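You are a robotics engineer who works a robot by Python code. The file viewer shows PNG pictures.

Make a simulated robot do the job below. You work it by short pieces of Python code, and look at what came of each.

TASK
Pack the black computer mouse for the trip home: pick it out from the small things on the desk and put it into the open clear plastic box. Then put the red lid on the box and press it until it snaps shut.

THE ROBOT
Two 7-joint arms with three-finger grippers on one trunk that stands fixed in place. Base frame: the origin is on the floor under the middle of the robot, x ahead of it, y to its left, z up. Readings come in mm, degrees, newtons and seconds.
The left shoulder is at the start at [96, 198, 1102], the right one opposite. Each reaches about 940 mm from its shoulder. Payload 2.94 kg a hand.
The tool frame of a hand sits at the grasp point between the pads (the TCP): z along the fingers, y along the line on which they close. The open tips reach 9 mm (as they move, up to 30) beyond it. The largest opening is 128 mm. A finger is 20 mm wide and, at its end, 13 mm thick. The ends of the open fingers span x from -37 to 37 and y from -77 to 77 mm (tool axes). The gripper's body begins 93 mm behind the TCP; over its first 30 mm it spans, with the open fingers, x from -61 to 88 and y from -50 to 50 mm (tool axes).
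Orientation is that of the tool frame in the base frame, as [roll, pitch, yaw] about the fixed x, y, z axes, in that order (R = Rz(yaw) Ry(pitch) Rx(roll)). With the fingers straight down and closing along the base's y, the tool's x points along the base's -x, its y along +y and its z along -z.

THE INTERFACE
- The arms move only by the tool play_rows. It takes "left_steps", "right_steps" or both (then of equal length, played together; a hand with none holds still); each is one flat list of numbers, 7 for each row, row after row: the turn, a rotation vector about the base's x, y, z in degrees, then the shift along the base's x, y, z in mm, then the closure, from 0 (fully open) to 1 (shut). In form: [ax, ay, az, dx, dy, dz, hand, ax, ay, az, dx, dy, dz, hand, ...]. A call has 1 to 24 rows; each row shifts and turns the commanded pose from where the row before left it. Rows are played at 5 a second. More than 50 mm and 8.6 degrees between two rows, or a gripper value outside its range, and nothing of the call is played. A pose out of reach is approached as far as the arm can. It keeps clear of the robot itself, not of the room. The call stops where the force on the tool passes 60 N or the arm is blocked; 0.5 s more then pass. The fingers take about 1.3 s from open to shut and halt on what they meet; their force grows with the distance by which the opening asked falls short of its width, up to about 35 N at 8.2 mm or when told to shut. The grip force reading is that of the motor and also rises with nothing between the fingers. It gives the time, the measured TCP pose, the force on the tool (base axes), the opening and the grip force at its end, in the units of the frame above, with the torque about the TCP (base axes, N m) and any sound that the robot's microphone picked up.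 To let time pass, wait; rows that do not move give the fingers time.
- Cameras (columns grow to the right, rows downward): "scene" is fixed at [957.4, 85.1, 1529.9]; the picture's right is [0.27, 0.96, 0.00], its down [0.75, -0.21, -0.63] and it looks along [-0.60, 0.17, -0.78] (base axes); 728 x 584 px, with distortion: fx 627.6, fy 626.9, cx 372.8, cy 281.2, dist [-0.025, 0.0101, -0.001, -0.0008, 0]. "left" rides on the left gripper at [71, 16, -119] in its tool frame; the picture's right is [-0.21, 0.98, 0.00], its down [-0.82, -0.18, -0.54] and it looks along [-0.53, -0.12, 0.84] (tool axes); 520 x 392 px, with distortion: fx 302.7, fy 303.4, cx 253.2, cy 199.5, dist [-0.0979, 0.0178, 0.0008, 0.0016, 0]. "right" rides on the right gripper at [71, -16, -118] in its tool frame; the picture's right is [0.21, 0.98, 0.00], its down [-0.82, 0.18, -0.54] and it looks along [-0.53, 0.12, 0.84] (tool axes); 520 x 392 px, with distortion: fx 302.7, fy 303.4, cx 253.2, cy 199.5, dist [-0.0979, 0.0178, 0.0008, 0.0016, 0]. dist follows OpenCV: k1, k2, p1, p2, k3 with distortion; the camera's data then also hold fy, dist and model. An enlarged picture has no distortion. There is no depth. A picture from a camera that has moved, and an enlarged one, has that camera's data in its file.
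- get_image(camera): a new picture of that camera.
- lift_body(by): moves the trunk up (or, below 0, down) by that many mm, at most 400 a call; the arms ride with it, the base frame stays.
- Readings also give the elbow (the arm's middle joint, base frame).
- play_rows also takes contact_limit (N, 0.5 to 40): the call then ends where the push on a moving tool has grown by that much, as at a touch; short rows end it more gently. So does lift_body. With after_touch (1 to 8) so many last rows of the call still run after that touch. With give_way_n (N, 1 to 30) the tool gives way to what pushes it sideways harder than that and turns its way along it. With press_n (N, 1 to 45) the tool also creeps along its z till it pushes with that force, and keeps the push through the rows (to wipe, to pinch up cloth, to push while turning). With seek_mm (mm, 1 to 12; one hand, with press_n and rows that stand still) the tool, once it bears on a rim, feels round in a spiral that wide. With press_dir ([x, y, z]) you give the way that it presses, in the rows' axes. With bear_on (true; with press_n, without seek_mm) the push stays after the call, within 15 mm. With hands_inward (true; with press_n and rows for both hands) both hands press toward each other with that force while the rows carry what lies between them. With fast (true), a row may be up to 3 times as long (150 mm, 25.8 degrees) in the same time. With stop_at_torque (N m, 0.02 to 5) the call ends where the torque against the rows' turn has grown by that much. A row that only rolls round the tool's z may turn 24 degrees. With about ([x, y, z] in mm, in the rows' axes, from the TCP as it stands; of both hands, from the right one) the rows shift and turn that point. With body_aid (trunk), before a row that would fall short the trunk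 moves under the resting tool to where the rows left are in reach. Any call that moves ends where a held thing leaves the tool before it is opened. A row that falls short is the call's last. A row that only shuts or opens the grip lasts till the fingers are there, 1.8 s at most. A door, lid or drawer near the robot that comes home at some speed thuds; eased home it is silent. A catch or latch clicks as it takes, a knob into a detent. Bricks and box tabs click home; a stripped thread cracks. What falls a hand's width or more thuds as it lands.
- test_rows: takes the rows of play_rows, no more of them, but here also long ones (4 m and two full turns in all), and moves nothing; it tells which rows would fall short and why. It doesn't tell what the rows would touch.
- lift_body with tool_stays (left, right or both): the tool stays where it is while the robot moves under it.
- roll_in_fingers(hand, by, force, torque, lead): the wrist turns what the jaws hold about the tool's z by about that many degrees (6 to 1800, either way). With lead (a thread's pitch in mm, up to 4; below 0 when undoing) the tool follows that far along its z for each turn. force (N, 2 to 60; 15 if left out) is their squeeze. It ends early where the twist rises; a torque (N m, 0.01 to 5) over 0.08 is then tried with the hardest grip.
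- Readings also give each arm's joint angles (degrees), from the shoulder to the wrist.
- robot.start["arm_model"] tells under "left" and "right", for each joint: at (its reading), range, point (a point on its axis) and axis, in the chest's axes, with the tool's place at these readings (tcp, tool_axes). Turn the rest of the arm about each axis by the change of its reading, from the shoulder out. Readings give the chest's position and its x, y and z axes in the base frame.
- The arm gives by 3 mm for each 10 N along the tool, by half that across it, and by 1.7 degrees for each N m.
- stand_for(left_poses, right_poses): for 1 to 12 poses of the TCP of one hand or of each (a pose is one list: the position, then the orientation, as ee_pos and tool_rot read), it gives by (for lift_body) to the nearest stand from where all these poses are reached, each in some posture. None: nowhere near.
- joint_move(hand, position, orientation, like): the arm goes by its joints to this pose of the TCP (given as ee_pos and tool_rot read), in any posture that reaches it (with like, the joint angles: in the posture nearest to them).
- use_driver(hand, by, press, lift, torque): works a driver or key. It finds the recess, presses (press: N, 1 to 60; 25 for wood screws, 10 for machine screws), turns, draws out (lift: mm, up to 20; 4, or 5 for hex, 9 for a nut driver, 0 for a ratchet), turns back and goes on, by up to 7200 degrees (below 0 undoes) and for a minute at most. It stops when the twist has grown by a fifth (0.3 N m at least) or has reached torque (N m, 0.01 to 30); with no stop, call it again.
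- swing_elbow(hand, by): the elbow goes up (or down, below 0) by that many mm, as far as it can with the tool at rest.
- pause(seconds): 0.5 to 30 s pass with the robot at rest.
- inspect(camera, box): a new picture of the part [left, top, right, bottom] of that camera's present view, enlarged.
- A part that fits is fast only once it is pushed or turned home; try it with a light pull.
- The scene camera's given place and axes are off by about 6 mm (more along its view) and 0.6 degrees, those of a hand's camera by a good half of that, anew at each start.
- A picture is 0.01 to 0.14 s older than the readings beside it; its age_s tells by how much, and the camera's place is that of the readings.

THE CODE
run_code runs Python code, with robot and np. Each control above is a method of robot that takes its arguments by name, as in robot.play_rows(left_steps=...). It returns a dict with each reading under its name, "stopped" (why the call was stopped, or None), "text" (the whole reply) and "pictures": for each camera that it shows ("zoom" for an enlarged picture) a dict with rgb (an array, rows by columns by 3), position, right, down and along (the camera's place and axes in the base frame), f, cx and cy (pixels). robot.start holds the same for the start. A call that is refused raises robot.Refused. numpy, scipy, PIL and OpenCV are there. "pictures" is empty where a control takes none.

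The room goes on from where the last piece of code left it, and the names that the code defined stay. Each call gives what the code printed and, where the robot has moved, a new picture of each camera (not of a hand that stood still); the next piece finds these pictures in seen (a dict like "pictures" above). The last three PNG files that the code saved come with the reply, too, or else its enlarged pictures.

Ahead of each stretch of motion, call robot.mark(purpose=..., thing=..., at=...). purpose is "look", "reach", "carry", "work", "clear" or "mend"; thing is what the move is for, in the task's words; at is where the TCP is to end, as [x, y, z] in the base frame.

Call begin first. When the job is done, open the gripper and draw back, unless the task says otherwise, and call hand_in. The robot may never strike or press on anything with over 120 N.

Request:
begin()

```text
The code runs in /workdir/runs/start0.
time: 0.0
left_ee_pos: [481.7, 482.9, 1130.4]
left_tool_rot: [179.9, 0.0, 179.9]
left_ft_force: [0.5, 0.8, 0.3]
left_moment: [0.0, -0.01, 0.02]
left_gripper_width: 128.1
left_finger_force: 0.1
left_joint angles: [27.1, 109.5, 33.3, 87.5, 107.1, -115.2, 15.1]
left_elbow: [183.8, 534.6, 1220.9]
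right_ee_pos: [522.8, -11.4, 1129.7]
right_tool_rot: [180.0, 0.0, 180.0]
right_ft_force: [0.5, -0.4, 0.0]
right_moment: [-0.01, 0.0, 0.0]
right_gripper_width: 128.1
right_finger_force: 0.1
right_joint angles: [130.0, 52.4, -52.9, 98.7, -71.8, 115.2, -98.0]
right_elbow: [453.1, -307.6, 1218.1]
trunk travel left (down, up): [-320.0, 227.0]
chest position: [69.6, -1.4, 1116.4]
chest axes: [[0.8333, 0.0, -0.5528], [0.0, 1.0, 0.0], [0.5528, 0.0, 0.8333]]
at 0 s; pictures: scene, right, left
```

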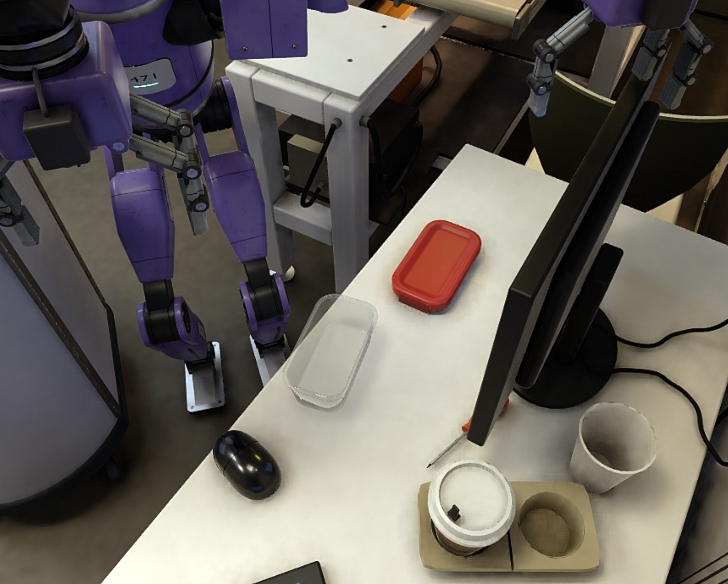

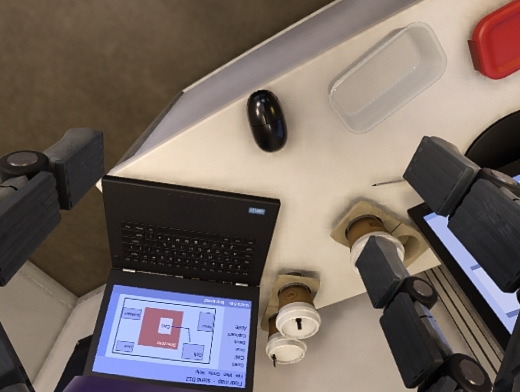

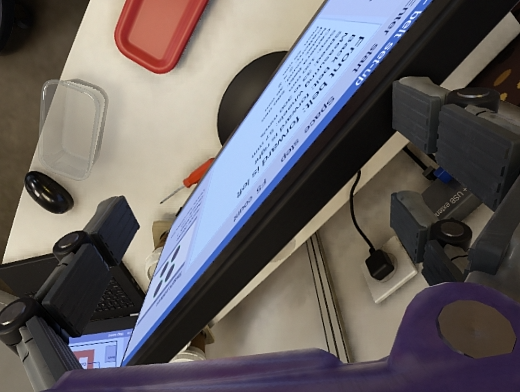

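```python
import cv2, json
from PIL import Image
S=robot.start
print(S.keys())
for k,p in S['pictures'].items():
    print(k,{a:(b if a!='rgb' else b.shape) for a,b in p.items()})
print(S['arm_model'])
z1=robot.inspect(camera='scene',box=[260,270,400,420])
z2=robot.inspect(camera='scene',box=[370,200,500,330])
z3=robot.inspect(camera='scene',box=[190,410,310,520])
print({a:(b if a!='rgb' else b.shape) for a,b in z1['pictures']['zoom'].items()})
```

```text
dict_keys(['stopped', 'text', 'time', 'left_ee_pos', 'left_tool_rot', 'left_ft_force', 'left_moment', 'left_gripper_width', 'left_finger_force', 'left_joint angles', 'left_elbow', 'right_ee_pos', 'right_tool_rot', 'right_ft_force', 'right_moment', 'right_gripper_width', 'right_finger_force', 'right_joint angles', 'right_elbow', 'trunk travel left (down, up)', 'chest position', 'chest axes', 'pictures', 'arm_model'])
scene {'position': array([ 957.4,   85.1, 1529.9]), 'right': array([0.2738, 0.9618, 0.    ]), 'down': array([ 0.7501, -0.2135, -0.6259]), 'along': array([-0.602 ,  0.1714, -0.7799]), 'f': 627.6, 'cx': 372.8, 'cy': 281.2, 'fy': 626.9, 'dist': array([-0.025 ,  0.0101, -0.001 , -0.0008,  0.    ]), 'model': 'radial', 'age_s': 0.079, 'rgb': (584, 728, 3)}
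right {'position': array([ 454.6,  -28.2, 1248.8]), 'right': array([-2.129e-01,  9.771e-01,  7.000e-04]), 'down': array([0.8217, 0.1786, 0.5413]), 'along': array([ 0.5287,  0.1158, -0.8409]), 'f': 302.7, 'cx': 253.2, 'cy': 199.5, 'fy': 303.4, 'dist': array([-0.0979,  0.0178,  0.0008,  0.0016,  0.    ]), 'model': 'radial', 'age_s': 0.086, 'rgb': (392, 520, 3)}
left {'position': array([ 409.9,  498.5, 1251.7]), 'right': array([2.149e-01, 9.766e-01, 1.000e-04]), 'down': array([ 0.8211, -0.1808,  0.5413]), 'along': array([ 0.5287, -0.1162, -0.8408]), 'f': 302.7, 'cx': 253.2, 'cy': 199.5, 'fy': 303.4, 'dist': array([-0.0979,  0.0178,  0.0008,  0.0016,  0.    ]), 'model': 'radial', 'age_s': 0.069, 'rgb': (392, 520, 3)}
{'left': {'at': [27.08, 109.51, 33.29, 87.47, 107.13, -115.17, 15.12], 'range': [[-66.0, 170.0], [-23.0, 147.0], [-147.0, 147.0], [2.0, 144.0], [-164.0, 164.0], [-115.0, 115.0], [-172.0, 172.0]], 'point': [[20.0, 125.6, 0.0], [29.8, 197.9, 2.3], [27.8, 301.0, 38.3], [38.6, 532.8, 148.0], [90.4, 537.3, 247.2], [203.1, 483.3, 438.5], [233.5, 483.3, 392.7]], 'axis': [[0.0, -0.9553, -0.2955], [0.8904, -0.1345, 0.4348], [0.0184, -0.9439, -0.3297], [0.8689, 0.1783, -0.4617], [-0.4933, 0.236, -0.8372], [-0.2175, -0.9654, -0.144], [-0.5525, 0.0001, 0.8335]], 'slides': [False, False, False, False, False, False, False], 'tcp': [334.6, 483.3, 240.1], 'tool_axes': [[-0.8335, 0.0, -0.5525], [0.0001, 1.0, -0.0001], [0.5525, -0.0001, -0.8335]]}, 'right': {'at': [130.03, 52.42, -52.87, 98.69, -71.85, 115.16, -98.0], 'range': [[-66.0, 170.0], [-23.0, 147.0], [-147.0, 147.0], [2.0, 144.0], [-164.0, 164.0], [-115.0, 115.0], [-172.0, 172.0]], 'point': [[20.0, -125.6, 0.0], [36.5, -188.1, 33.8], [104.8, -231.3, 107.3], [263.1, -305.7, 295.2], [268.3, -217.6, 364.1], [238.5, -12.8, 460.9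], [268.9, -12.8, 415.1]], 'axis': [[0.0, -0.9553, 0.2955], [0.6431, -0.2263, -0.7316], [0.6255, -0.3958, 0.6723], [-0.7794, -0.3568, 0.5151], [-0.1301, 0.8963, 0.424], [-0.8252, 0.1391, -0.5474], [0.5528, 0.0001, -0.8333]], 'slides': [False, False, False, False, False, False, False], 'tcp': [370.1, -12.8, 262.6], 'tool_axes': [[-0.8333, -0.0001, -0.5528], [-0.0001, 1.0, 0.0], [0.5528, 0.0001, -0.8333]]}}
{'position': array([ 957.4,   85.1, 1529.9]), 'right': array([0.2738, 0.9618, 0.    ]), 'down': array([ 0.7501, -0.2135, -0.6259]), 'along': array([-0.602 ,  0.1714, -0.7799]), 'f': 2423.9, 'cx': 529.5, 'cy': 43.2, 'age_s': 0.079, 'rgb': (581, 728, 3)}
at 0 s; pictures: 002_zoom.png, 003_zoom.png, 004_zoom.png
```

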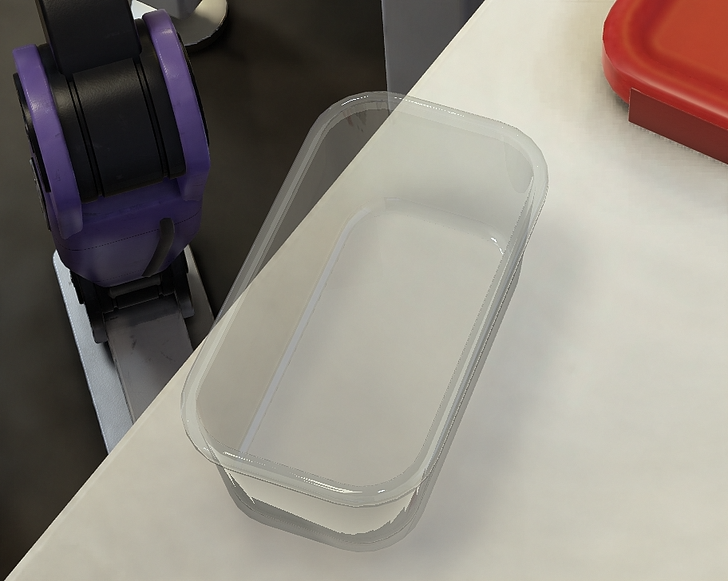

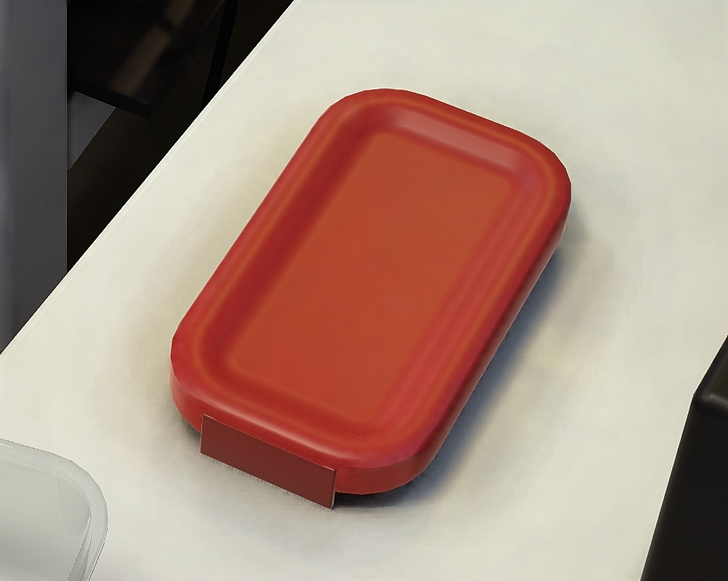

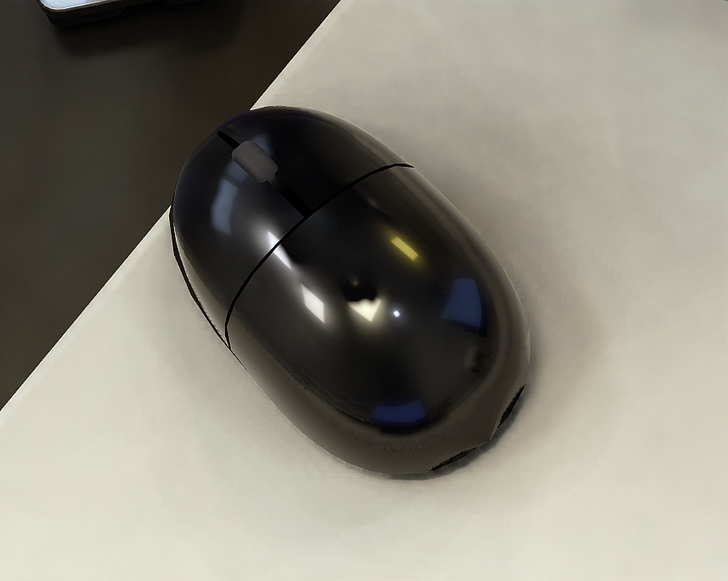

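```python
r1=robot.inspect(camera='right',box=[320,10,460,140])
r2=robot.inspect(camera='right',box=[220,80,320,160])
r3=robot.inspect(camera='right',box=[420,0,520,90])
for r in (r1,r2,r3): print({a:(b if a!='rgb' else b.shape) for a,b in r['pictures']['zoom'].items()})
```

```text
{'position': array([ 454.6,  -28.2, 1248.8]), 'right': array([-2.129e-01,  9.771e-01,  7.000e-04]), 'down': array([0.8217, 0.1786, 0.5413]), 'along': array([ 0.5287,  0.1158, -0.8409]), 'f': 813.1, 'cx': -131.5, 'cy': 552.3, 'age_s': 0.086, 'rgb': (392, 520, 3)}
{'position': array([ 454.6,  -28.2, 1248.8]), 'right': array([-2.129e-01,  9.771e-01,  7.000e-04]), 'down': array([0.8217, 0.1786, 0.5413]), 'along': array([ 0.5287,  0.1158, -0.8409]), 'f': 1443.4, 'cx': 178.4, 'cy': 580.0, 'age_s': 0.086, 'rgb': (392, 520, 3)}
{'position': array([ 454.6,  -28.2, 1248.8]), 'right': array([-2.129e-01,  9.771e-01,  7.000e-04]), 'down': array([0.8217, 0.1786, 0.5413]), 'along': array([ 0.5287,  0.1158, -0.8409]), 'f': 1089.3, 'cx': -557.2, 'cy': 801.7, 'age_s': 0.086, 'rgb': (392, 520, 3)}
at 0 s; pictures: 005_zoom.png, 006_zoom.png, 007_zoom.png
```

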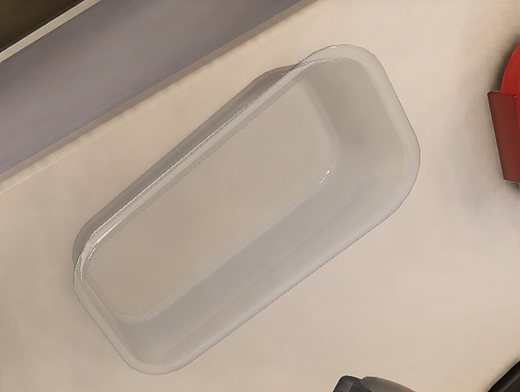

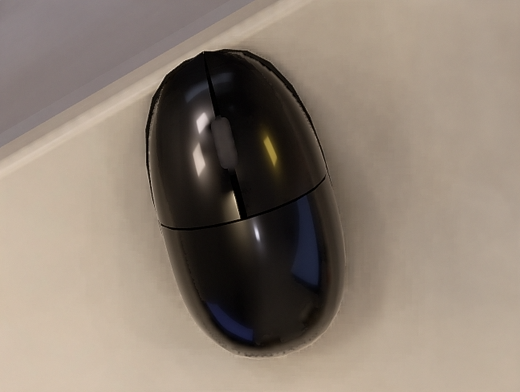

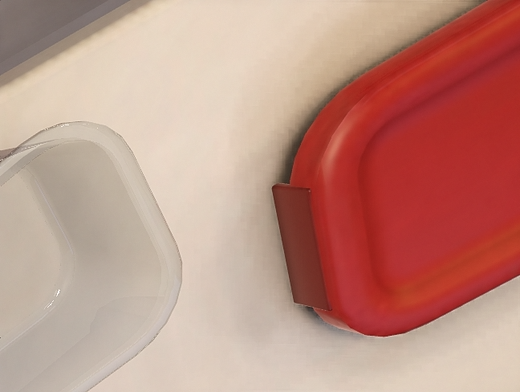

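```python
l1=robot.inspect(camera='left',box=[10,70,140,190])
l2=robot.inspect(camera='left',box=[100,0,220,90])
l3=robot.inspect(camera='left',box=[10,155,100,225])
for r in (l1,l2,l3): print({a:(b if a!='rgb' else b.shape) for a,b in r['pictures']['zoom'].items()})
```

```text
{'position': array([ 409.9,  498.5, 1251.7]), 'right': array([2.149e-01, 9.766e-01, 1.000e-04]), 'down': array([ 0.8211, -0.1808,  0.5413]), 'along': array([ 0.5287, -0.1162, -0.8408]), 'f': 901.7, 'cx': 826.9, 'cy': 420.4, 'age_s': 0.069, 'rgb': (392, 520, 3)}
{'position': array([ 409.9,  498.5, 1251.7]), 'right': array([2.149e-01, 9.766e-01, 1.000e-04]), 'down': array([ 0.8211, -0.1808,  0.5413]), 'along': array([ 0.5287, -0.1162, -0.8408]), 'f': 1148.7, 'cx': 637.3, 'cy': 812.6, 'age_s': 0.069, 'rgb': (392, 520, 3)}
{'position': array([ 409.9,  498.5, 1251.7]), 'right': array([2.149e-01, 9.766e-01, 1.000e-04]), 'down': array([ 0.8211, -0.1808,  0.5413]), 'along': array([ 0.5287, -0.1162, -0.8408]), 'f': 1517.2, 'cx': 1309.9, 'cy': 247.8, 'age_s': 0.069, 'rgb': (392, 520, 3)}
at 0 s; pictures: 008_zoom.png, 009_zoom.png, 010_zoom.png
```

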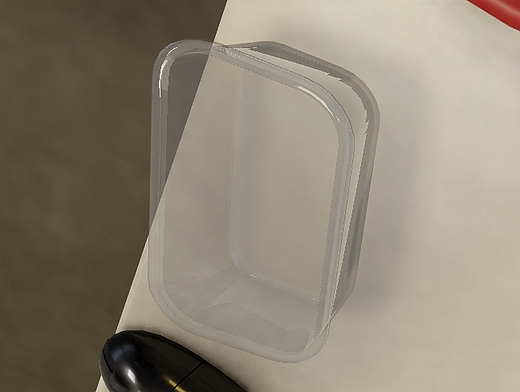

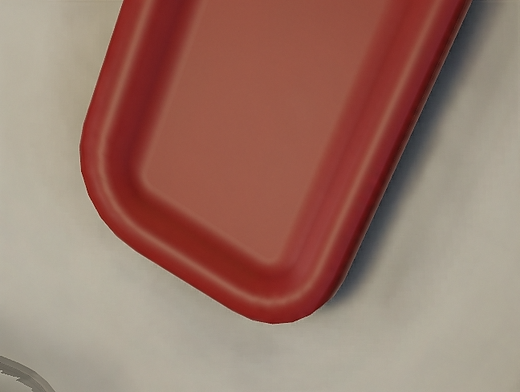

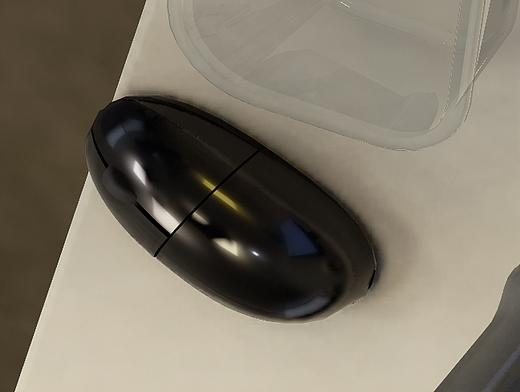

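```python
from scipy.spatial.transform import Rotation as Rot
from scipy.optimize import least_squares
def Z(r): return r['pictures']['zoom']
def ray(p,uv):
    fx=p['f']; fy=p.get('fy',fx)
    if p.get('dist') is not None:
        K=np.array([[fx,0,p['cx']],[0,fy,p['cy']],[0,0,1]])
        x,y=cv2.undistortPoints(np.array([[uv]],float),K,np.array(p['dist']))[0,0]
    else: x=(uv[0]-p['cx'])/fx; y=(uv[1]-p['cy'])/fy
    d=x*np.array(p['right'])+y*np.array(p['down'])+np.array(p['along'])
    return np.array(p['position'],float),d/np.linalg.norm(d)
def proj(p,P):
    P=np.atleast_2d(P)-np.array(p['position'])
    c=np.stack([P@p['right'],P@p['down'],P@p['along']],1)
    fx=p['f']; fy=p.get('fy',fx)
    K=np.array([[fx,0,p['cx']],[0,fy,p['cy']],[0,0,1]])
    d=np.array(p['dist']) if p.get('dist') is not None else np.zeros(5)
    return cv2.projectPoints(c,np.zeros(3),np.zeros(3),K,d)[0][:,0]
def tri(*obs):
    A=np.zeros((3,3));b=np.zeros(3);R=[]
    for p,uv in obs:
        o,d=ray(p,uv);M=np.eye(3)-np.outer(d,d);A+=M;b+=M@o;R.append((o,M))
    X=np.linalg.solve(A,b)
    return X.round(1),[round(float(np.linalg.norm(M@(X-o))),1) for o,M in R]
def onz(p,uv,z):
    o,d=ray(p,uv);return o+d*(z-o[2])/d[2]
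P0=S['pictures']
print('slot',tri((Z(z3),(306,216)),(Z(r2),(244,219)),(Z(l3),(171,237))))
print('wheel',tri((Z(z3),(255,161)),(Z(r2),(223,142)),(Z(l3),(117,183))))
print('sd tip',tri((P0['scene'],(428,467)),(P0['right'],(373,185)),(P0['left'],(161,202))))
for a,b in [((203,415),(309,188)),((335,470),(328,309)),((200,453),(273,185)),((333,508),(294,302))]:
    print('tab',tri((Z(z2),a),(Z(r3),b)))
print('seamL',tri((Z(z3),(413,167)),(Z(r2),(327,176)),(Z(l3),(260,150))))
print('seamR',tri((Z(z3),(229,348)),(Z(r2),(161,225))))
a=robot.inspect(camera='scene',box=[400,380,520,480])
b=robot.inspect(camera='right',box=[350,150,440,220])
c=robot.inspect(camera='left',box=[140,150,230,220])
```

```text
slot (array([605. ,  22.4, 785.6]), [10.8, 4.5, 8.3])
wheel (array([583.7,  10.8, 778.3]), [9.8, 4.2, 7.5])
sd tip (array([679.9, 247.4, 764. ]), [10.1, 3.1, 7.9])
tab (array([415.8, 282.7, 791.9]), [4.8, 4.8])
tab (array([449.7, 317.1, 791.2]), [3.9, 3.9])
tab (array([416.1, 282.5, 771.5]), [5.1, 5.1])
tab (array([450.1, 318. , 770.1]), [4.1, 4.1])
seamL (array([589.8,  49.4, 760.5]), [13.5, 4.3, 10.1])
seamR (array([618.2,  -5. , 769.3]), [6.6, 6.6])
at 0 s; pictures: 011_zoom.png, 012_zoom.png, 013_zoom.png
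```

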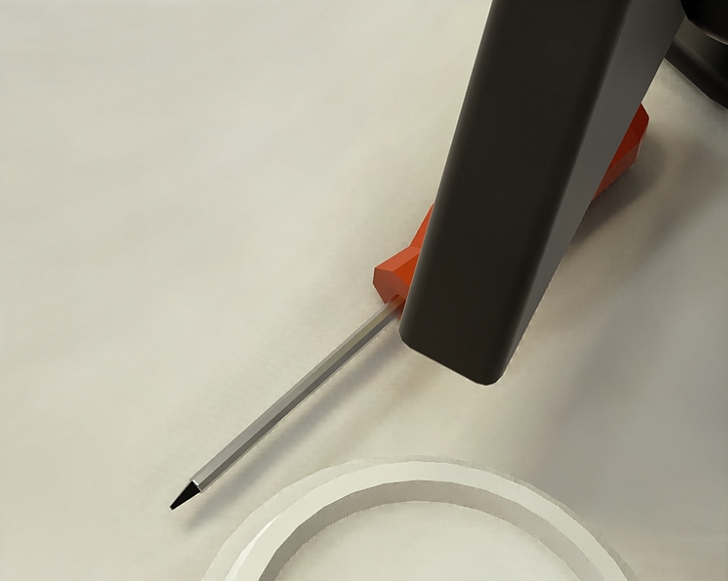

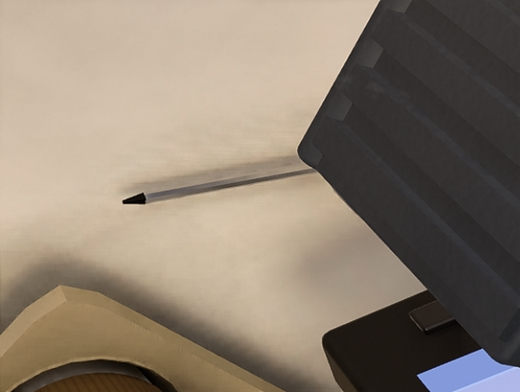

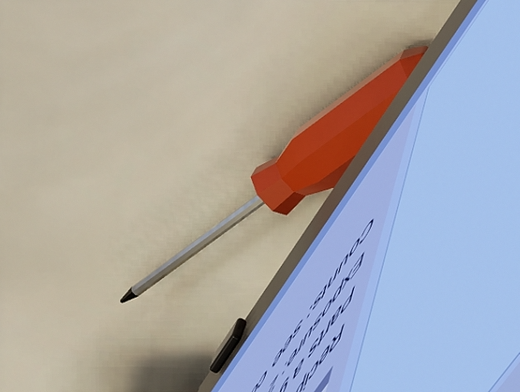

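```python
za=robot.inspect(camera='scene',box=[285,283,395,365])
zb=robot.inspect(camera='scene',box=[270,335,380,417])
zc=robot.inspect(camera='scene',box=[440,60,700,460])
```

```text
at 0 s; pictures: 014_zoom.png, 015_zoom.png, 016_zoom.png
```

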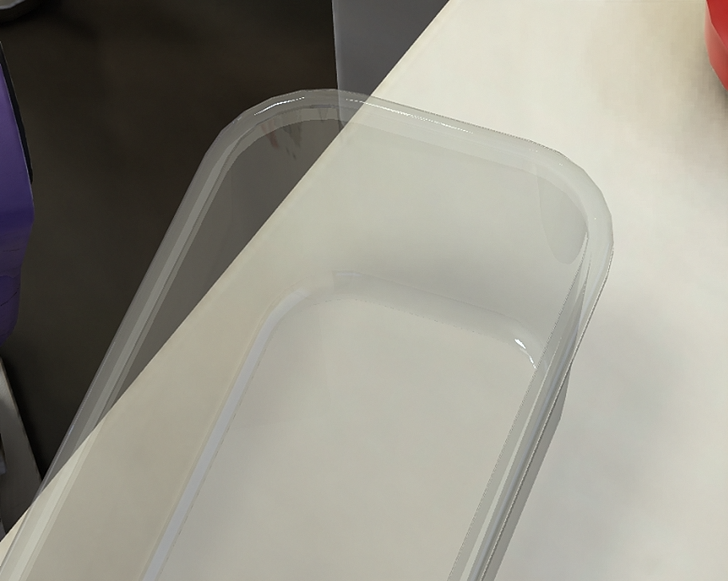

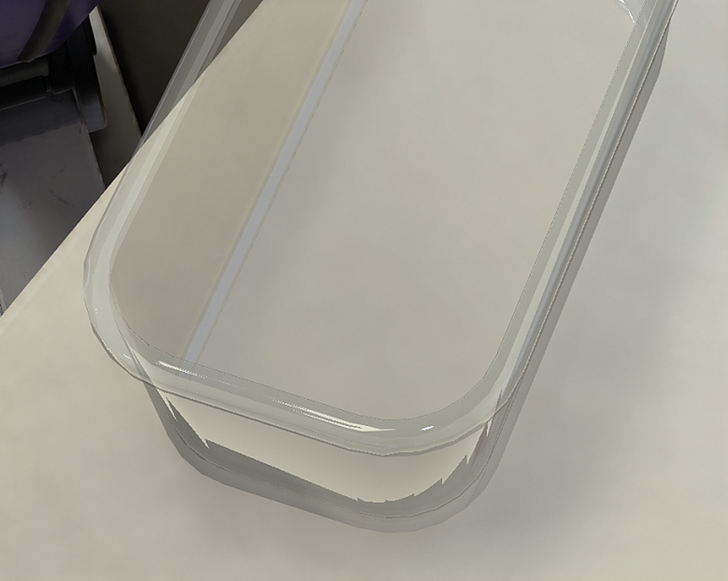

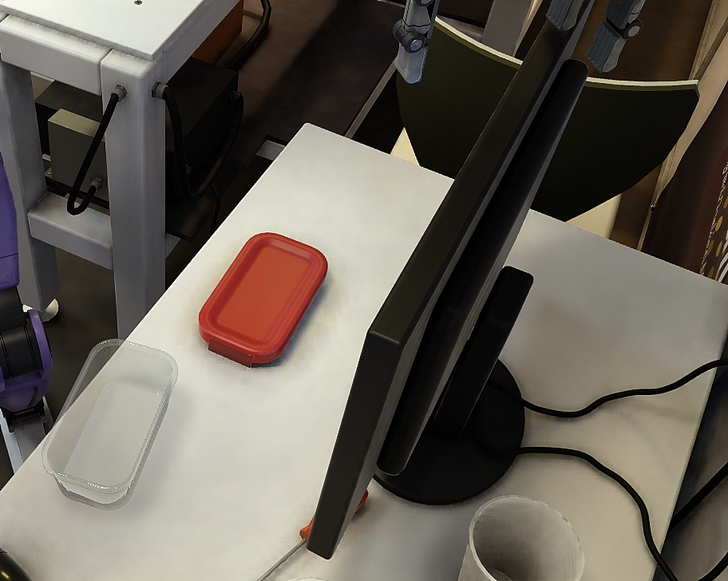

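```python
def corr(p,c):
    R=np.stack([p['right'],p['down'],p['along']],1)
    R2=R@Rot.from_rotvec(np.radians(c[3:6])).as_matrix()
    q=dict(p);q['position']=np.array(p['position'])+R@c[:3];q['right'],q['down'],q['along']=R2.T
    return q
def rays(p,uv):
    uv=np.array(uv,float).reshape(-1,2)
    fx=p['f']; fy=p.get('fy',fx)
    if p.get('dist') is not None:
        K=np.array([[fx,0,p['cx']],[0,fy,p['cy']],[0,0,1]])
        xy=cv2.undistortPoints(uv[:,None],K,np.array(p['dist']))[:,0]
    else: xy=(uv-[p['cx'],p['cy']])/[fx,fy]
    d=xy[:,:1]*p['right']+xy[:,1:]*p['down']+p['along']
    return np.array(p['position'],float),d/np.linalg.norm(d,axis=1)[:,None]
def onzs(p,uv,z):
    o,d=rays(p,uv);return o+d*((z-o[2])/d[:,2])[:,None]
def sd_rr(P,cx,cy,th,L,W,r):
    t=np.radians(th);u=np.array([np.cos(t),np.sin(t)]);v=np.array([-u[1],u[0]])
    D=P[:,:2]-[cx,cy];q=np.abs(np.stack([D@u,D@v],1))-[L/2-r,W/2-r]
    return np.linalg.norm(np.maximum(q,0),axis=1)+np.minimum(q.max(1),0)-r
def rr_pts(cx,cy,th,L,W,r,z,n=10):
    t=np.radians(th);u=np.array([np.cos(t),np.sin(t)]);v=np.array([-u[1],u[0]]);o=[]
    for k,(a,b) in enumerate([(1,1),(-1,1),(-1,-1),(1,-1)]):
        for s in np.linspace(0,np.pi/2,n)+k*np.pi/2:
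            q=np.array([cx,cy])+u*(a*(L/2-r)+r*np.cos(s))+v*(b*(W/2-r)+r*np.sin(s));o.append([*q,z])
    return np.array(o)
pts={'slot':[('s',Z(z3),(306,216)),('r',Z(r2),(244,219)),('l',Z(l3),(171,237))],
'wheel':[('s',Z(z3),(255,161)),('r',Z(r2),(223,142)),('l',Z(l3),(117,183))],
'tip':[('s',Z(a),(171,507)),('r',Z(b),(123,202)),('l',Z(c),(121,301))],
'tip2':[('s',Z(a),(196,485)),('r',Z(b),(145,198)),('l',Z(c),(134,291))],
't1':[('s',Z(z2),(203,415)),('r',Z(r3),(309,188))],'t2':[('s',Z(z2),(335,470)),('r',Z(r3),(328,309))],
't3':[('s',Z(z2),(200,453)),('r',Z(r3),(273,185))],'t4':[('s',Z(z2),(333,508)),('r',Z(r3),(294,302))]}
rim=[('s',Z(za),[(330,90),(400,105),(470,124),(550,149),(590,180),(612,230),(604,285),(280,95),(235,120),(200,165),(150,268),(100,368)]),
('s',Z(zb),[(85,275),(88,318),(108,354),(140,380),(250,417),(340,447),(385,456),(440,447),(485,423),(520,372),(580,240),(640,100),(142,135),(185,48)]),
('r',Z(r1),[(345,44),(376,56),(400,102),(419,150),(414,185),(395,210),(320,267),(240,326),(185,365),(155,374),(125,362),(100,328),(76,288),(80,255)]),
('l',Z(l1),[(185,40),(160,48),(151,75),(150,180),(149,280),(160,315),(190,333),(280,361),(310,357),(328,330),(342,230),(354,140),(345,105),(315,78),(260,58)])]
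edge=[('s',Z(z1),[(0,578),(100,465),(170,384),(420,77),(480,5)]),('s',Z(z3),[(0,410),(150,233),(270,85),(340,2)]),('s',Z(z2),[(0,351),(150,172),(292,2)]),
('l',Z(l1),[(228,0),(140,258),(118,325)]),('l',Z(l3),[(146,0),(75,212),(14,390)]),('l',P0['left'],[(89,0),(64,68),(0,262)])]
def unpack(x):
    return {'s':x[0:6],'r':x[6:12],'l':x[12:18]},x[18:25],x[25:28],x[28:].reshape(-1,3)
def res(x):
    C,B,E,X=unpack(x);r=[]
    r+=list(C['s']/[4,4,7,.4,.4,.4])+list(C['r']/[2,2,3,.25,.25,.25])+list(C['l']/[2,2,3,.25,.25,.25])
    for (k,ob),Xi in zip(pts.items(),X):
        for cam,p,uv in ob:
            o,d=ray(corr(p,C[cam]),uv);r+=list(np.cross(Xi-o,d)/0.6)
    for cam,p,uv in rim:
        r+=list(sd_rr(onzs(corr(p,C[cam]),uv,B[6]),*B[:6])/1.0)
    for cam,p,uv in edge:
        P=onzs(corr(p,C[cam]),uv,E[2]);r+=list((P[:,0]*np.cos(E[0])+P[:,1]*np.sin(E[0])-E[1])/1.0)
    return np.array(r)
x0=np.r_[np.zeros(18),[500,170,140,160,90,22,820],[0.7,430,755],np.concatenate([tri(*[(p,uv) for _,p,uv in ob])[0] for ob in pts.values()])]
sol=least_squares(res,x0);C,B,E,X=unpack(sol.x)
np.set_printoptions(precision=2,suppress=True,linewidth=160)
sg=np.sqrt(np.diag(np.linalg.inv(sol.jac.T@sol.jac)))
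print(C,B,np.degrees(E[0]),E,dict(zip(pts,X)),sol.cost,sg[18:28],sep='\n')
```

```text
{'s': array([ 4.75, -0.68,  0.51, -0.19,  0.8 ,  0.35]), 'r': array([-0.42,  0.46,  3.49, -0.07,  0.08,  0.05]), 'l': array([-1.33, -0.48, -3.33,  0.18, -0.06,  0.06])}
[499.22 174.65 144.33 165.05  91.67  26.65 811.34]
41.32246346506752
[  0.72 438.22 777.46]
{'slot': array([605.02,  27.36, 786.01]), 'wheel': array([583.73,  16.1 , 779.03]), 'tip': array([683.26, 249.09, 764.65]), 'tip2': array([680.11, 255.62, 765.09]), 't1': array([414.59, 299.96, 773.38]), 't2': array([450.11, 334.53, 773.95]), 't3': array([414.91, 299.74, 752.44]), 't4': array([450.48, 335.46, 752.29])}
32.26963026095308
[ 2.06  1.89  0.31  1.1   0.73  1.01  3.37  0.    7.11 15.68]
at 0 s; pictures: none, as the robot has not moved
```

```python
def ortho(p,c,th,z,w,h,s=4):
    t=np.radians(th);u=np.array([np.cos(t),np.sin(t),0]);v=np.array([-u[1],u[0],0])
    I,J=np.meshgrid((np.arange(w*s)+.5)/s-w/2,h/2-(np.arange(h*s)+.5)/s)
    P=np.array([c[0],c[1],z])+I[...,None]*u+J[...,None]*v
    uv=proj(p,P.reshape(-1,3)).reshape(h*s,w*s,2).astype(np.float32)
    im=cv2.remap(np.ascontiguousarray(p['rgb']),uv[...,0],uv[...,1],cv2.INTER_LINEAR)
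    for i in range(-(w//20)*10,w//2+1,10):
        for j in range(-(h//20)*10,h//2+1,10):
            cv2.circle(im,(int((i+w/2)*s),int((h/2-j)*s)),2 if i==0 or j==0 else 1,(0,255,0) if (i or j) else (0,255,255),-1)
    return im
ims=[ortho(corr(Z(p),C[k]),(610,30),28,768,130,90,3) for k,p in [('s',z3),('r',r2),('l',l3)]]
Image.fromarray(np.hstack(ims)).save('m.png')
ims=[ortho(corr(p,C[k]),(375,378),134.5,773,200,130,3) for k,p in [('s',Z(z2)),('r',Z(r3)),('l',Z(l2))]]
Image.fromarray(np.vstack(ims)).save('l.png')
ims=[ortho(corr(p,C[k]),B[:2],B[2],B[6],200,130,3) for k,p in [('s',Z(z1)),('r',Z(r1)),('l',Z(l1))]]
Image.fromarray(np.vstack(ims)).save('b.png')
sc=corr(P0['scene'],C['s']);rc=corr(P0['right'],C['r']);lc=corr(P0['left'],C['l'])
print('mon bottom front corner',tri((corr(Z(a),C['s']),(402,343)),(corr(Z(b),C['r']),(323,335))))
for z in (1050,1100,1130,1150): print(z,onz(sc,(511,288),z),onz(sc,(640,45),z),onz(lc,(440,0),z),onz(lc,(130,362),z))
```

```text
mon bottom front corner (array([685.8, 294.5, 826.8]), [0.5, 0.5])
1050 [ 638.36  329.54 1050.  ] [ 288.33  690.07 1050.  ] [ 421.45  608.19 1050.  ] [ 745.38  257.62 1050.  ]
1100 [ 671.65  304.57 1100.  ] [ 358.09  627.54 1100.  ] [ 418.02  581.14 1100.  ] [ 662.66  316.39 1100.  ]
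1130 [ 691.63  289.59 1130.  ] [ 399.94  590.02 1130.  ] [ 415.97  564.91 1130.  ] [ 613.02  351.65 1130.  ]
1150 [ 704.94  279.61 1150.  ] [ 427.85  565.01 1150.  ] [ 414.6   554.08 1150.  ] [ 579.93  375.16 1150.  ]
at 0 s; pictures: m.png, l.png, b.png
```

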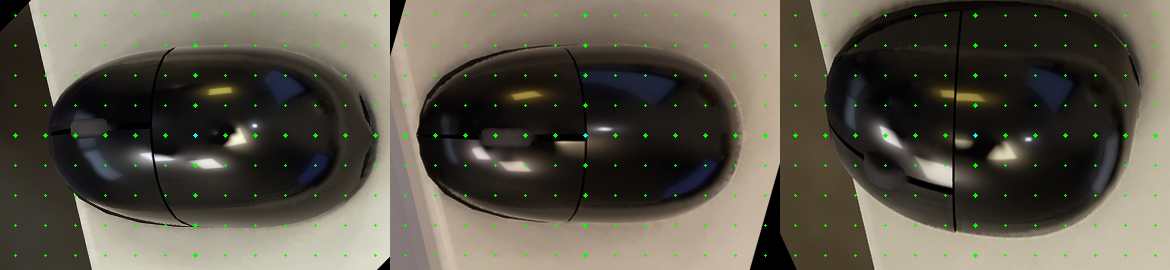

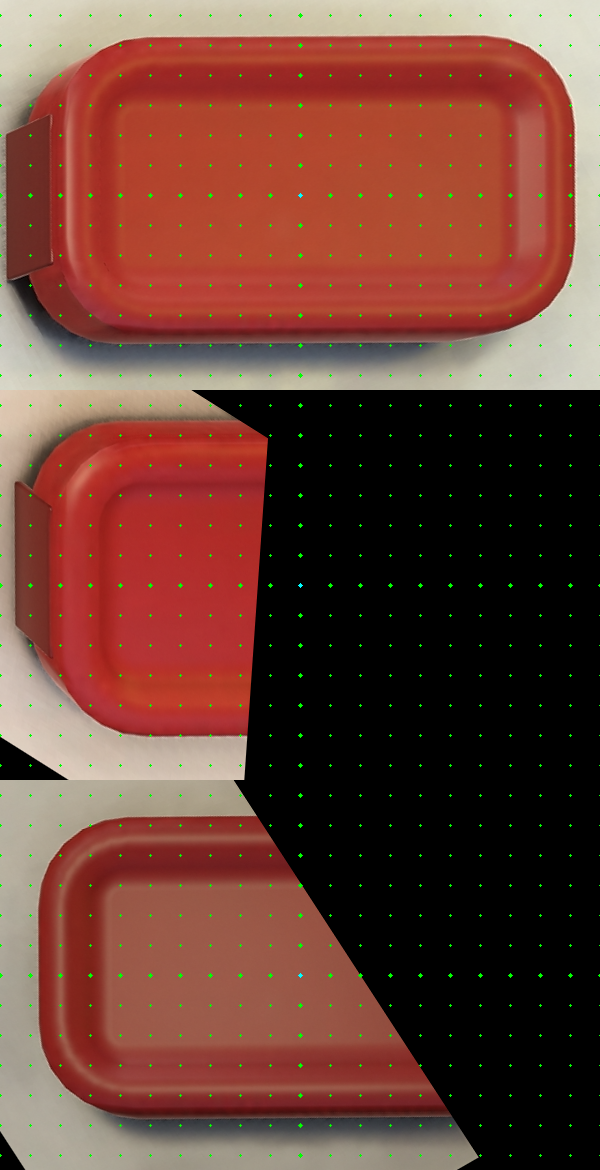

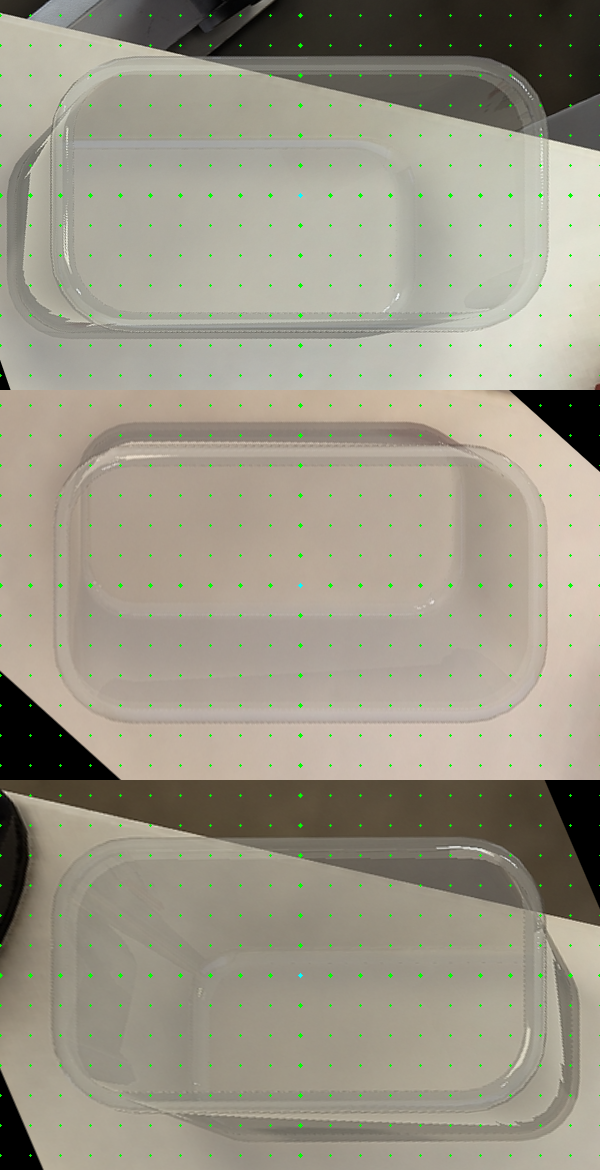

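```python
g1=robot.inspect(camera='scene',box=[0,60,240,260])
g2=robot.inspect(camera='scene',box=[510,0,728,130])
Image.fromarray(Z(g1)['rgb']).save('g1.png');Image.fromarray(Z(g2)['rgb']).save('g2.png')
ims=[ortho(corr(p,C[k]),B[:2],B[2],754,200,110,4) for k,p in [('s',Z(z1)),('r',Z(r1)),('l',Z(l1))]]
Image.fromarray(np.vstack(ims)).save('b.png')
```

```text
at 0 s; pictures: g1.png, g2.png, b.png
```

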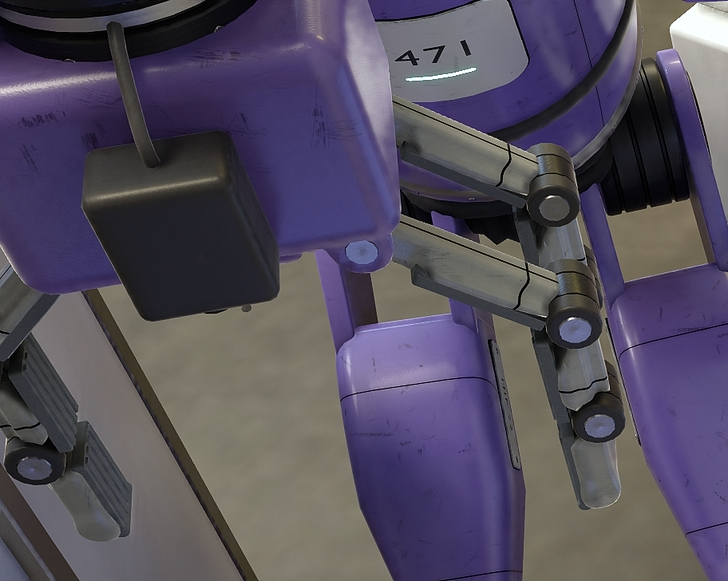

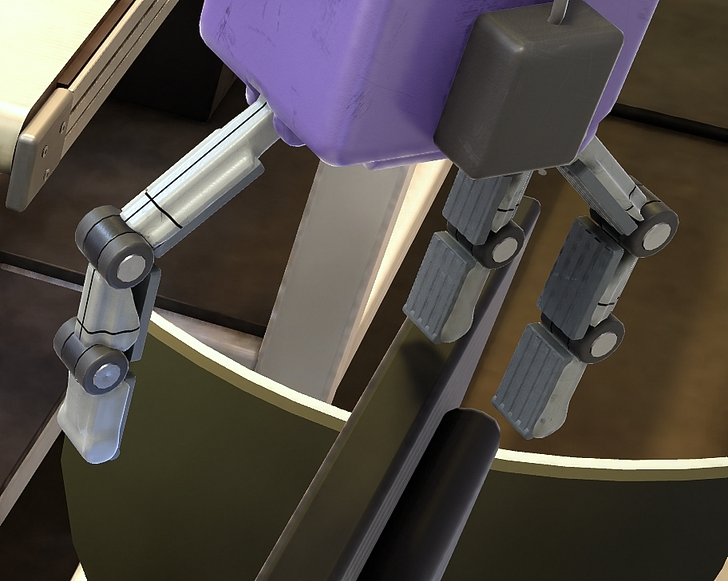

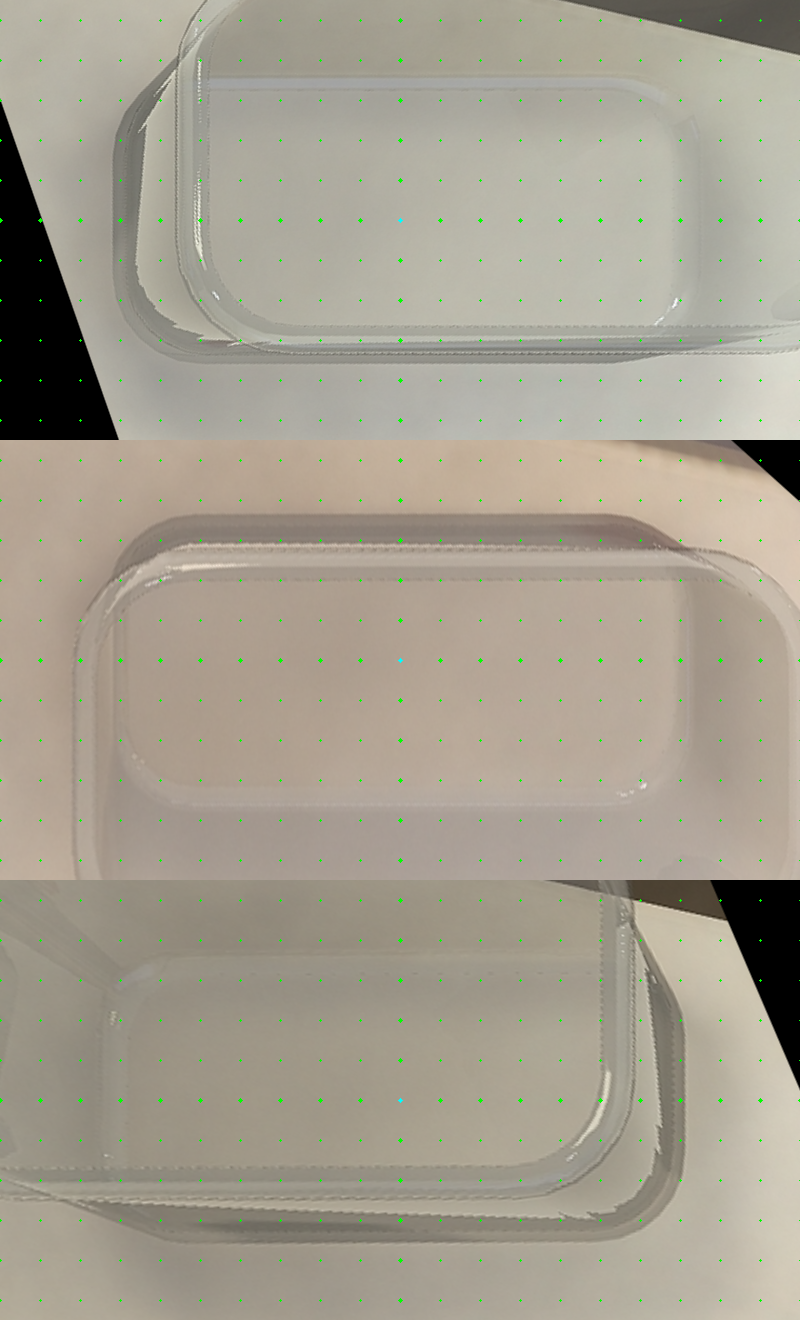

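```python
def TR(st,h):
    return np.array(st[h+'_ee_pos'],float),Rot.from_euler('xyz',st[h+'_tool_rot'],degrees=True).as_matrix()
def gam(im,g=0.5): return (255*(im/255.)**g).astype(np.uint8)
tl,Rl=TR(S,'left');tr,Rr=TR(S,'right')
def drawf(p,t,R,w=128,zt=9):
    im=np.ascontiguousarray(p['rgb']).copy()
    for x0,x1,s in [(-10,10,-1),(17,37,1),(-37,-17,1)]:
        Q=np.array([[x0,s*w/2,zt-25],[x0,s*w/2,zt],[x0,s*(w/2+13),zt],[x1,s*(w/2+13),zt],[x1,s*w/2,zt],[x0,s*w/2,zt],[x1,s*w/2,zt],[x1,s*w/2,zt-25]])
        cv2.polylines(im,[proj(p,t+Q@R.T).round().astype(np.int32)],False,(0,255,0),1)
    return im
g3=robot.inspect(camera='right',box=[320,110,520,320])
g4=robot.inspect(camera='right',box=[0,110,150,260])
Image.fromarray(np.hstack([drawf(corr(Z(g2),C['s']),tl,Rl),drawf(corr(Z(g1),C['s']),tr,Rr)])).save('g1.png')
Image.fromarray(np.hstack([gam(drawf(Z(g4),tr,Rr),.7),gam(drawf(Z(g3),tr,Rr),.7)])).save('g2.png')
Image.fromarray(np.hstack([gam(cv2.resize(Z(z3)['rgb'],(491,392))),gam(Z(r2)['rgb']),gam(Z(l3)['rgb'])])).save('m.png')
for h in ('left','right'):
    t,R=TR(S,h);p=P0[h];print(R.T@(p['position']-t),R.T@p['right'],R.T@p['along'])
```

```text
[  71.83   15.69 -121.27] [-0.21  0.98  0.  ] [-0.53 -0.12  0.84]
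[  68.2  -16.8 -119.1] [ 0.21  0.98 -0.  ] [-0.53  0.12  0.84]
at 0 s; pictures: g1.png, g2.png, m.png
```

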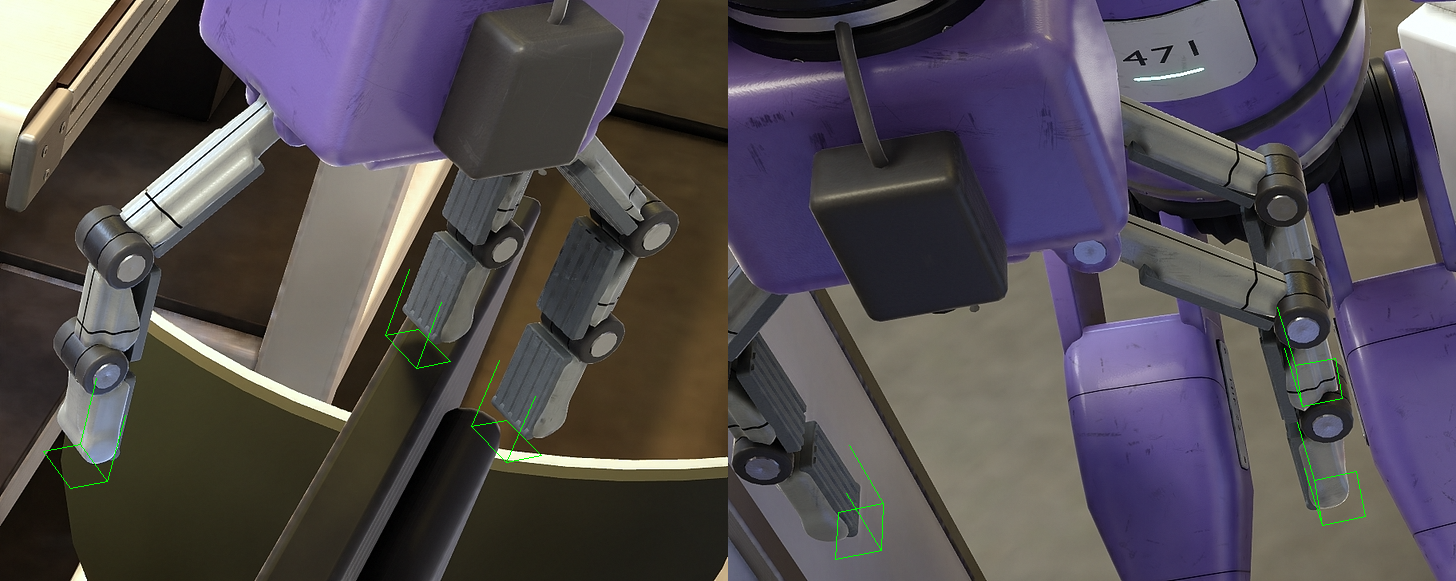

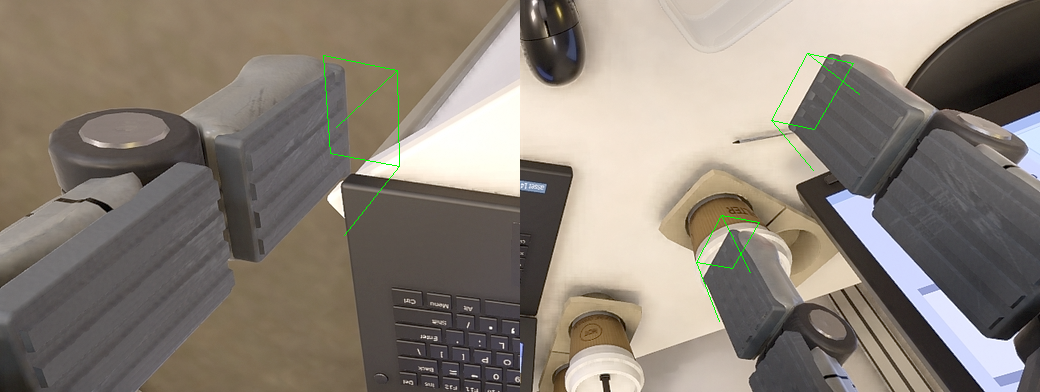

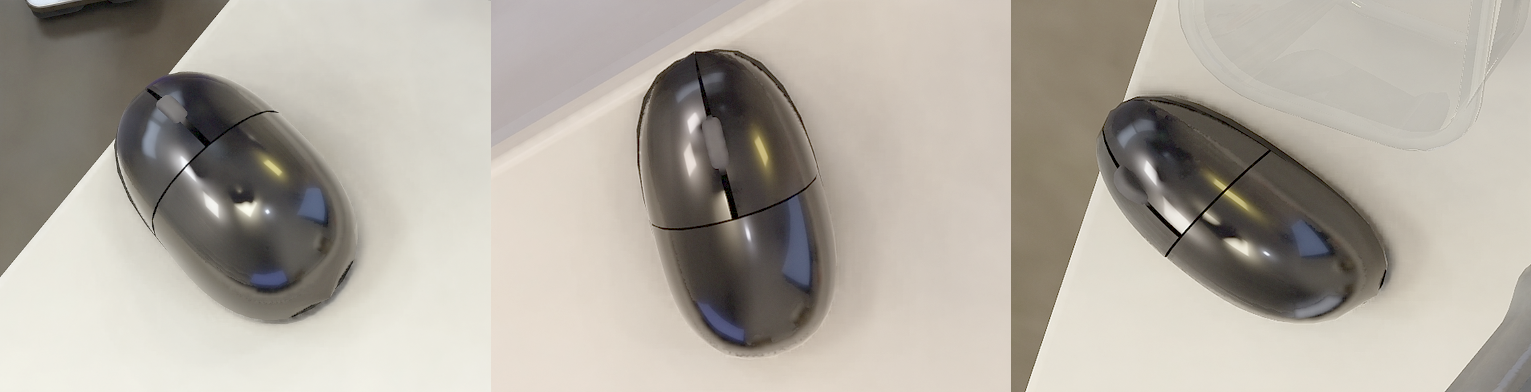

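```python
def onplane(p,uv,P,n):
    o,d=rays(p,uv);return o+d*(((P-o)@n)/(d@n))[:,None]
th=np.radians(27);u=np.array([np.cos(th),np.sin(th),0]);v=np.array([-u[1],u[0],0])
Q=onplane(corr(Z(z3),C['s']),[(413,167),(395,166),(370,173),(340,191),(306,218),(270,252),(243,287),(229,315),(226,335),(229,348)],X[0],u)
print(np.c_[(Q-X[0])@v,Q[:,2]])
print('laptop',onzs(rc,[(104,177),(280,200),(110,267),(260,290)],770))
st=S
def Rz(yaw): return Rot.from_euler('xyz',[180,0,yaw],degrees=True)
def path(h,way,R1,g0,g1,n=None,vmax=42,gspan=(0,1),rspan=(0,1),st_=None):
    """smooth rows along a Bezier curve through control points way (last = goal)"""
    s_=st_ or st
    p0,R0=TR(s_,h);R0=Rot.from_matrix(R0)
    cp=np.array([p0]+[np.array(w,float) for w in way])
    from math import comb
    t=np.linspace(0,1,400);m=len(cp)-1
    cur=sum(comb(m,i)*((1-t)**(m-i)*t**i)[:,None]*cp[i] for i in range(m+1))
    L=np.r_[0,np.cumsum(np.linalg.norm(np.diff(cur,axis=0),axis=1))]
    rv=(R1*R0.inv()).as_rotvec(degrees=True) if R1 is not None else np.zeros(3)
    ss=lambda x:(lambda y:y*y*(3-2*y))(np.clip(x,0,1))
    if n is None: n=int(np.ceil(max(1.5*L[-1]/vmax,1.5*np.linalg.norm(rv)/7.5/(rspan[1]-rspan[0]),2)))
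    k=np.arange(n+1)/n
    Pp=np.stack([np.interp(ss(k)*L[-1],L,cur[:,i]) for i in range(3)],1)
    rr=ss((k-rspan[0])/(rspan[1]-rspan[0]));gg=g0+(g1-g0)*np.clip((k-gspan[0])/(gspan[1]-gspan[0]),0,1)
    return np.c_[np.diff(rr)[:,None]*rv,np.diff(Pp,axis=0),gg[1:]]
def fl(r): return [float(x) for x in np.asarray(r).ravel()]
def show(r,h):
    print(r['stopped'],r['time'],{k:r[k] for k in r if k.startswith(h)},r.get('chest position'))
    print([l for l in r['text'].split('\n') if not l.startswith(('left_','right_','time','trunk','chest'))])
rows=path('right',[[600,25,1040],[610,29,865]],Rz(207),0,0.3)
print(len(rows),robot.test_rows(right_steps=fl(rows)+[0,0,0,0,0,-85,.3, 0,0,0,0,0,100,.3, 0,0,-63,-111,146,0,.3, 0,0,0,0,0,-45,.3])['text'])
print(robot.test_rows(left_steps=[0,0,0,0,0,20,0, 0,0,-45,-110,-103,0,0, 0,0,0,0,0,-380,0, 0,0,0,0,0,90,0, 0,0,10,127,-205,0,0, 0,0,0,0,0,-50,0])['text'])
```

```text
[[ 28.5  771.32]
 [ 24.24 778.43]
 [ 17.77 784.36]
 [  9.38 787.07]
 [ -0.56 787.19]
 [-11.45 784.95]
 [-20.46 779.07]
 [-26.08 771.63]
 [-28.67 763.7 ]
 [-29.32 756.64]]
laptop [[ 766.71 -239.03  770.  ]
 [ 747.32   87.78  770.  ]
 [1001.67 -239.15  770.  ]
 [ 999.36  107.46  770.  ]]
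11 every row is in reach
left hand would fall short: row 2, 3, 4, 5 (row 2: the arm would meet the robot's body; short by 138.0 mm and 42.0 degrees; another posture of the arm reaches the last pose; with body_aid the robot looks for a place from which the rows are in reach)
at 0 s; pictures: scene
```

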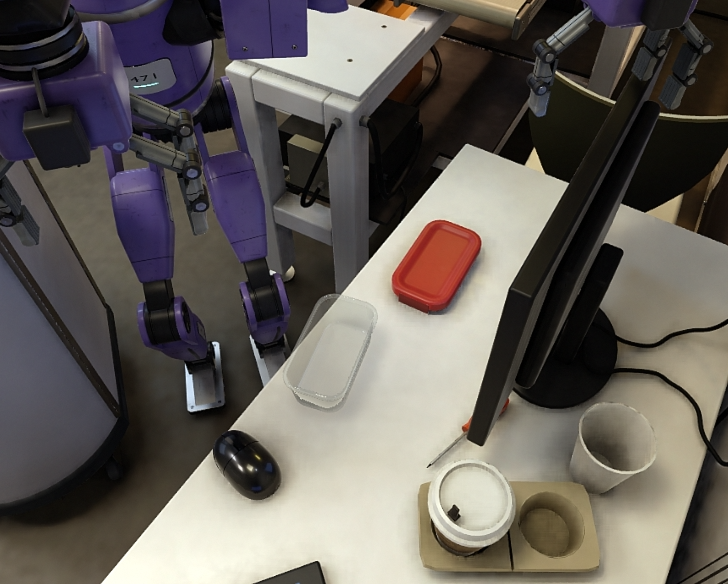

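```python
robot.mark(purpose='reach',thing='black computer mouse',at=[610,29,782])
st=robot.play_rows(right_steps=fl(rows));show(st,'right')
```

```text
None 2.6 {'right_ee_pos': [609.9, 25.0, 864.6], 'right_tool_rot': [-179.8, 0.0, -153.2], 'right_ft_force': [0.5, 1.0, -0.2], 'right_moment': [0.02, -0.05, 0.0], 'right_gripper_width': 89.8, 'right_finger_force': 0.1, 'right_joint angles': [116.1, 45.2, -75.0, 90.7, -90.8, 88.4, -135.6], 'right_elbow': [471.1, -284.4, 1112.6], "right joints allow a turn about the tool's z of": [300.0, -30.0]} [69.6, -1.5, 1116.0]
["right joints allow a turn about the tool's z of: [300.0, -30.0]"]
at 3 s; pictures: scene, right
```

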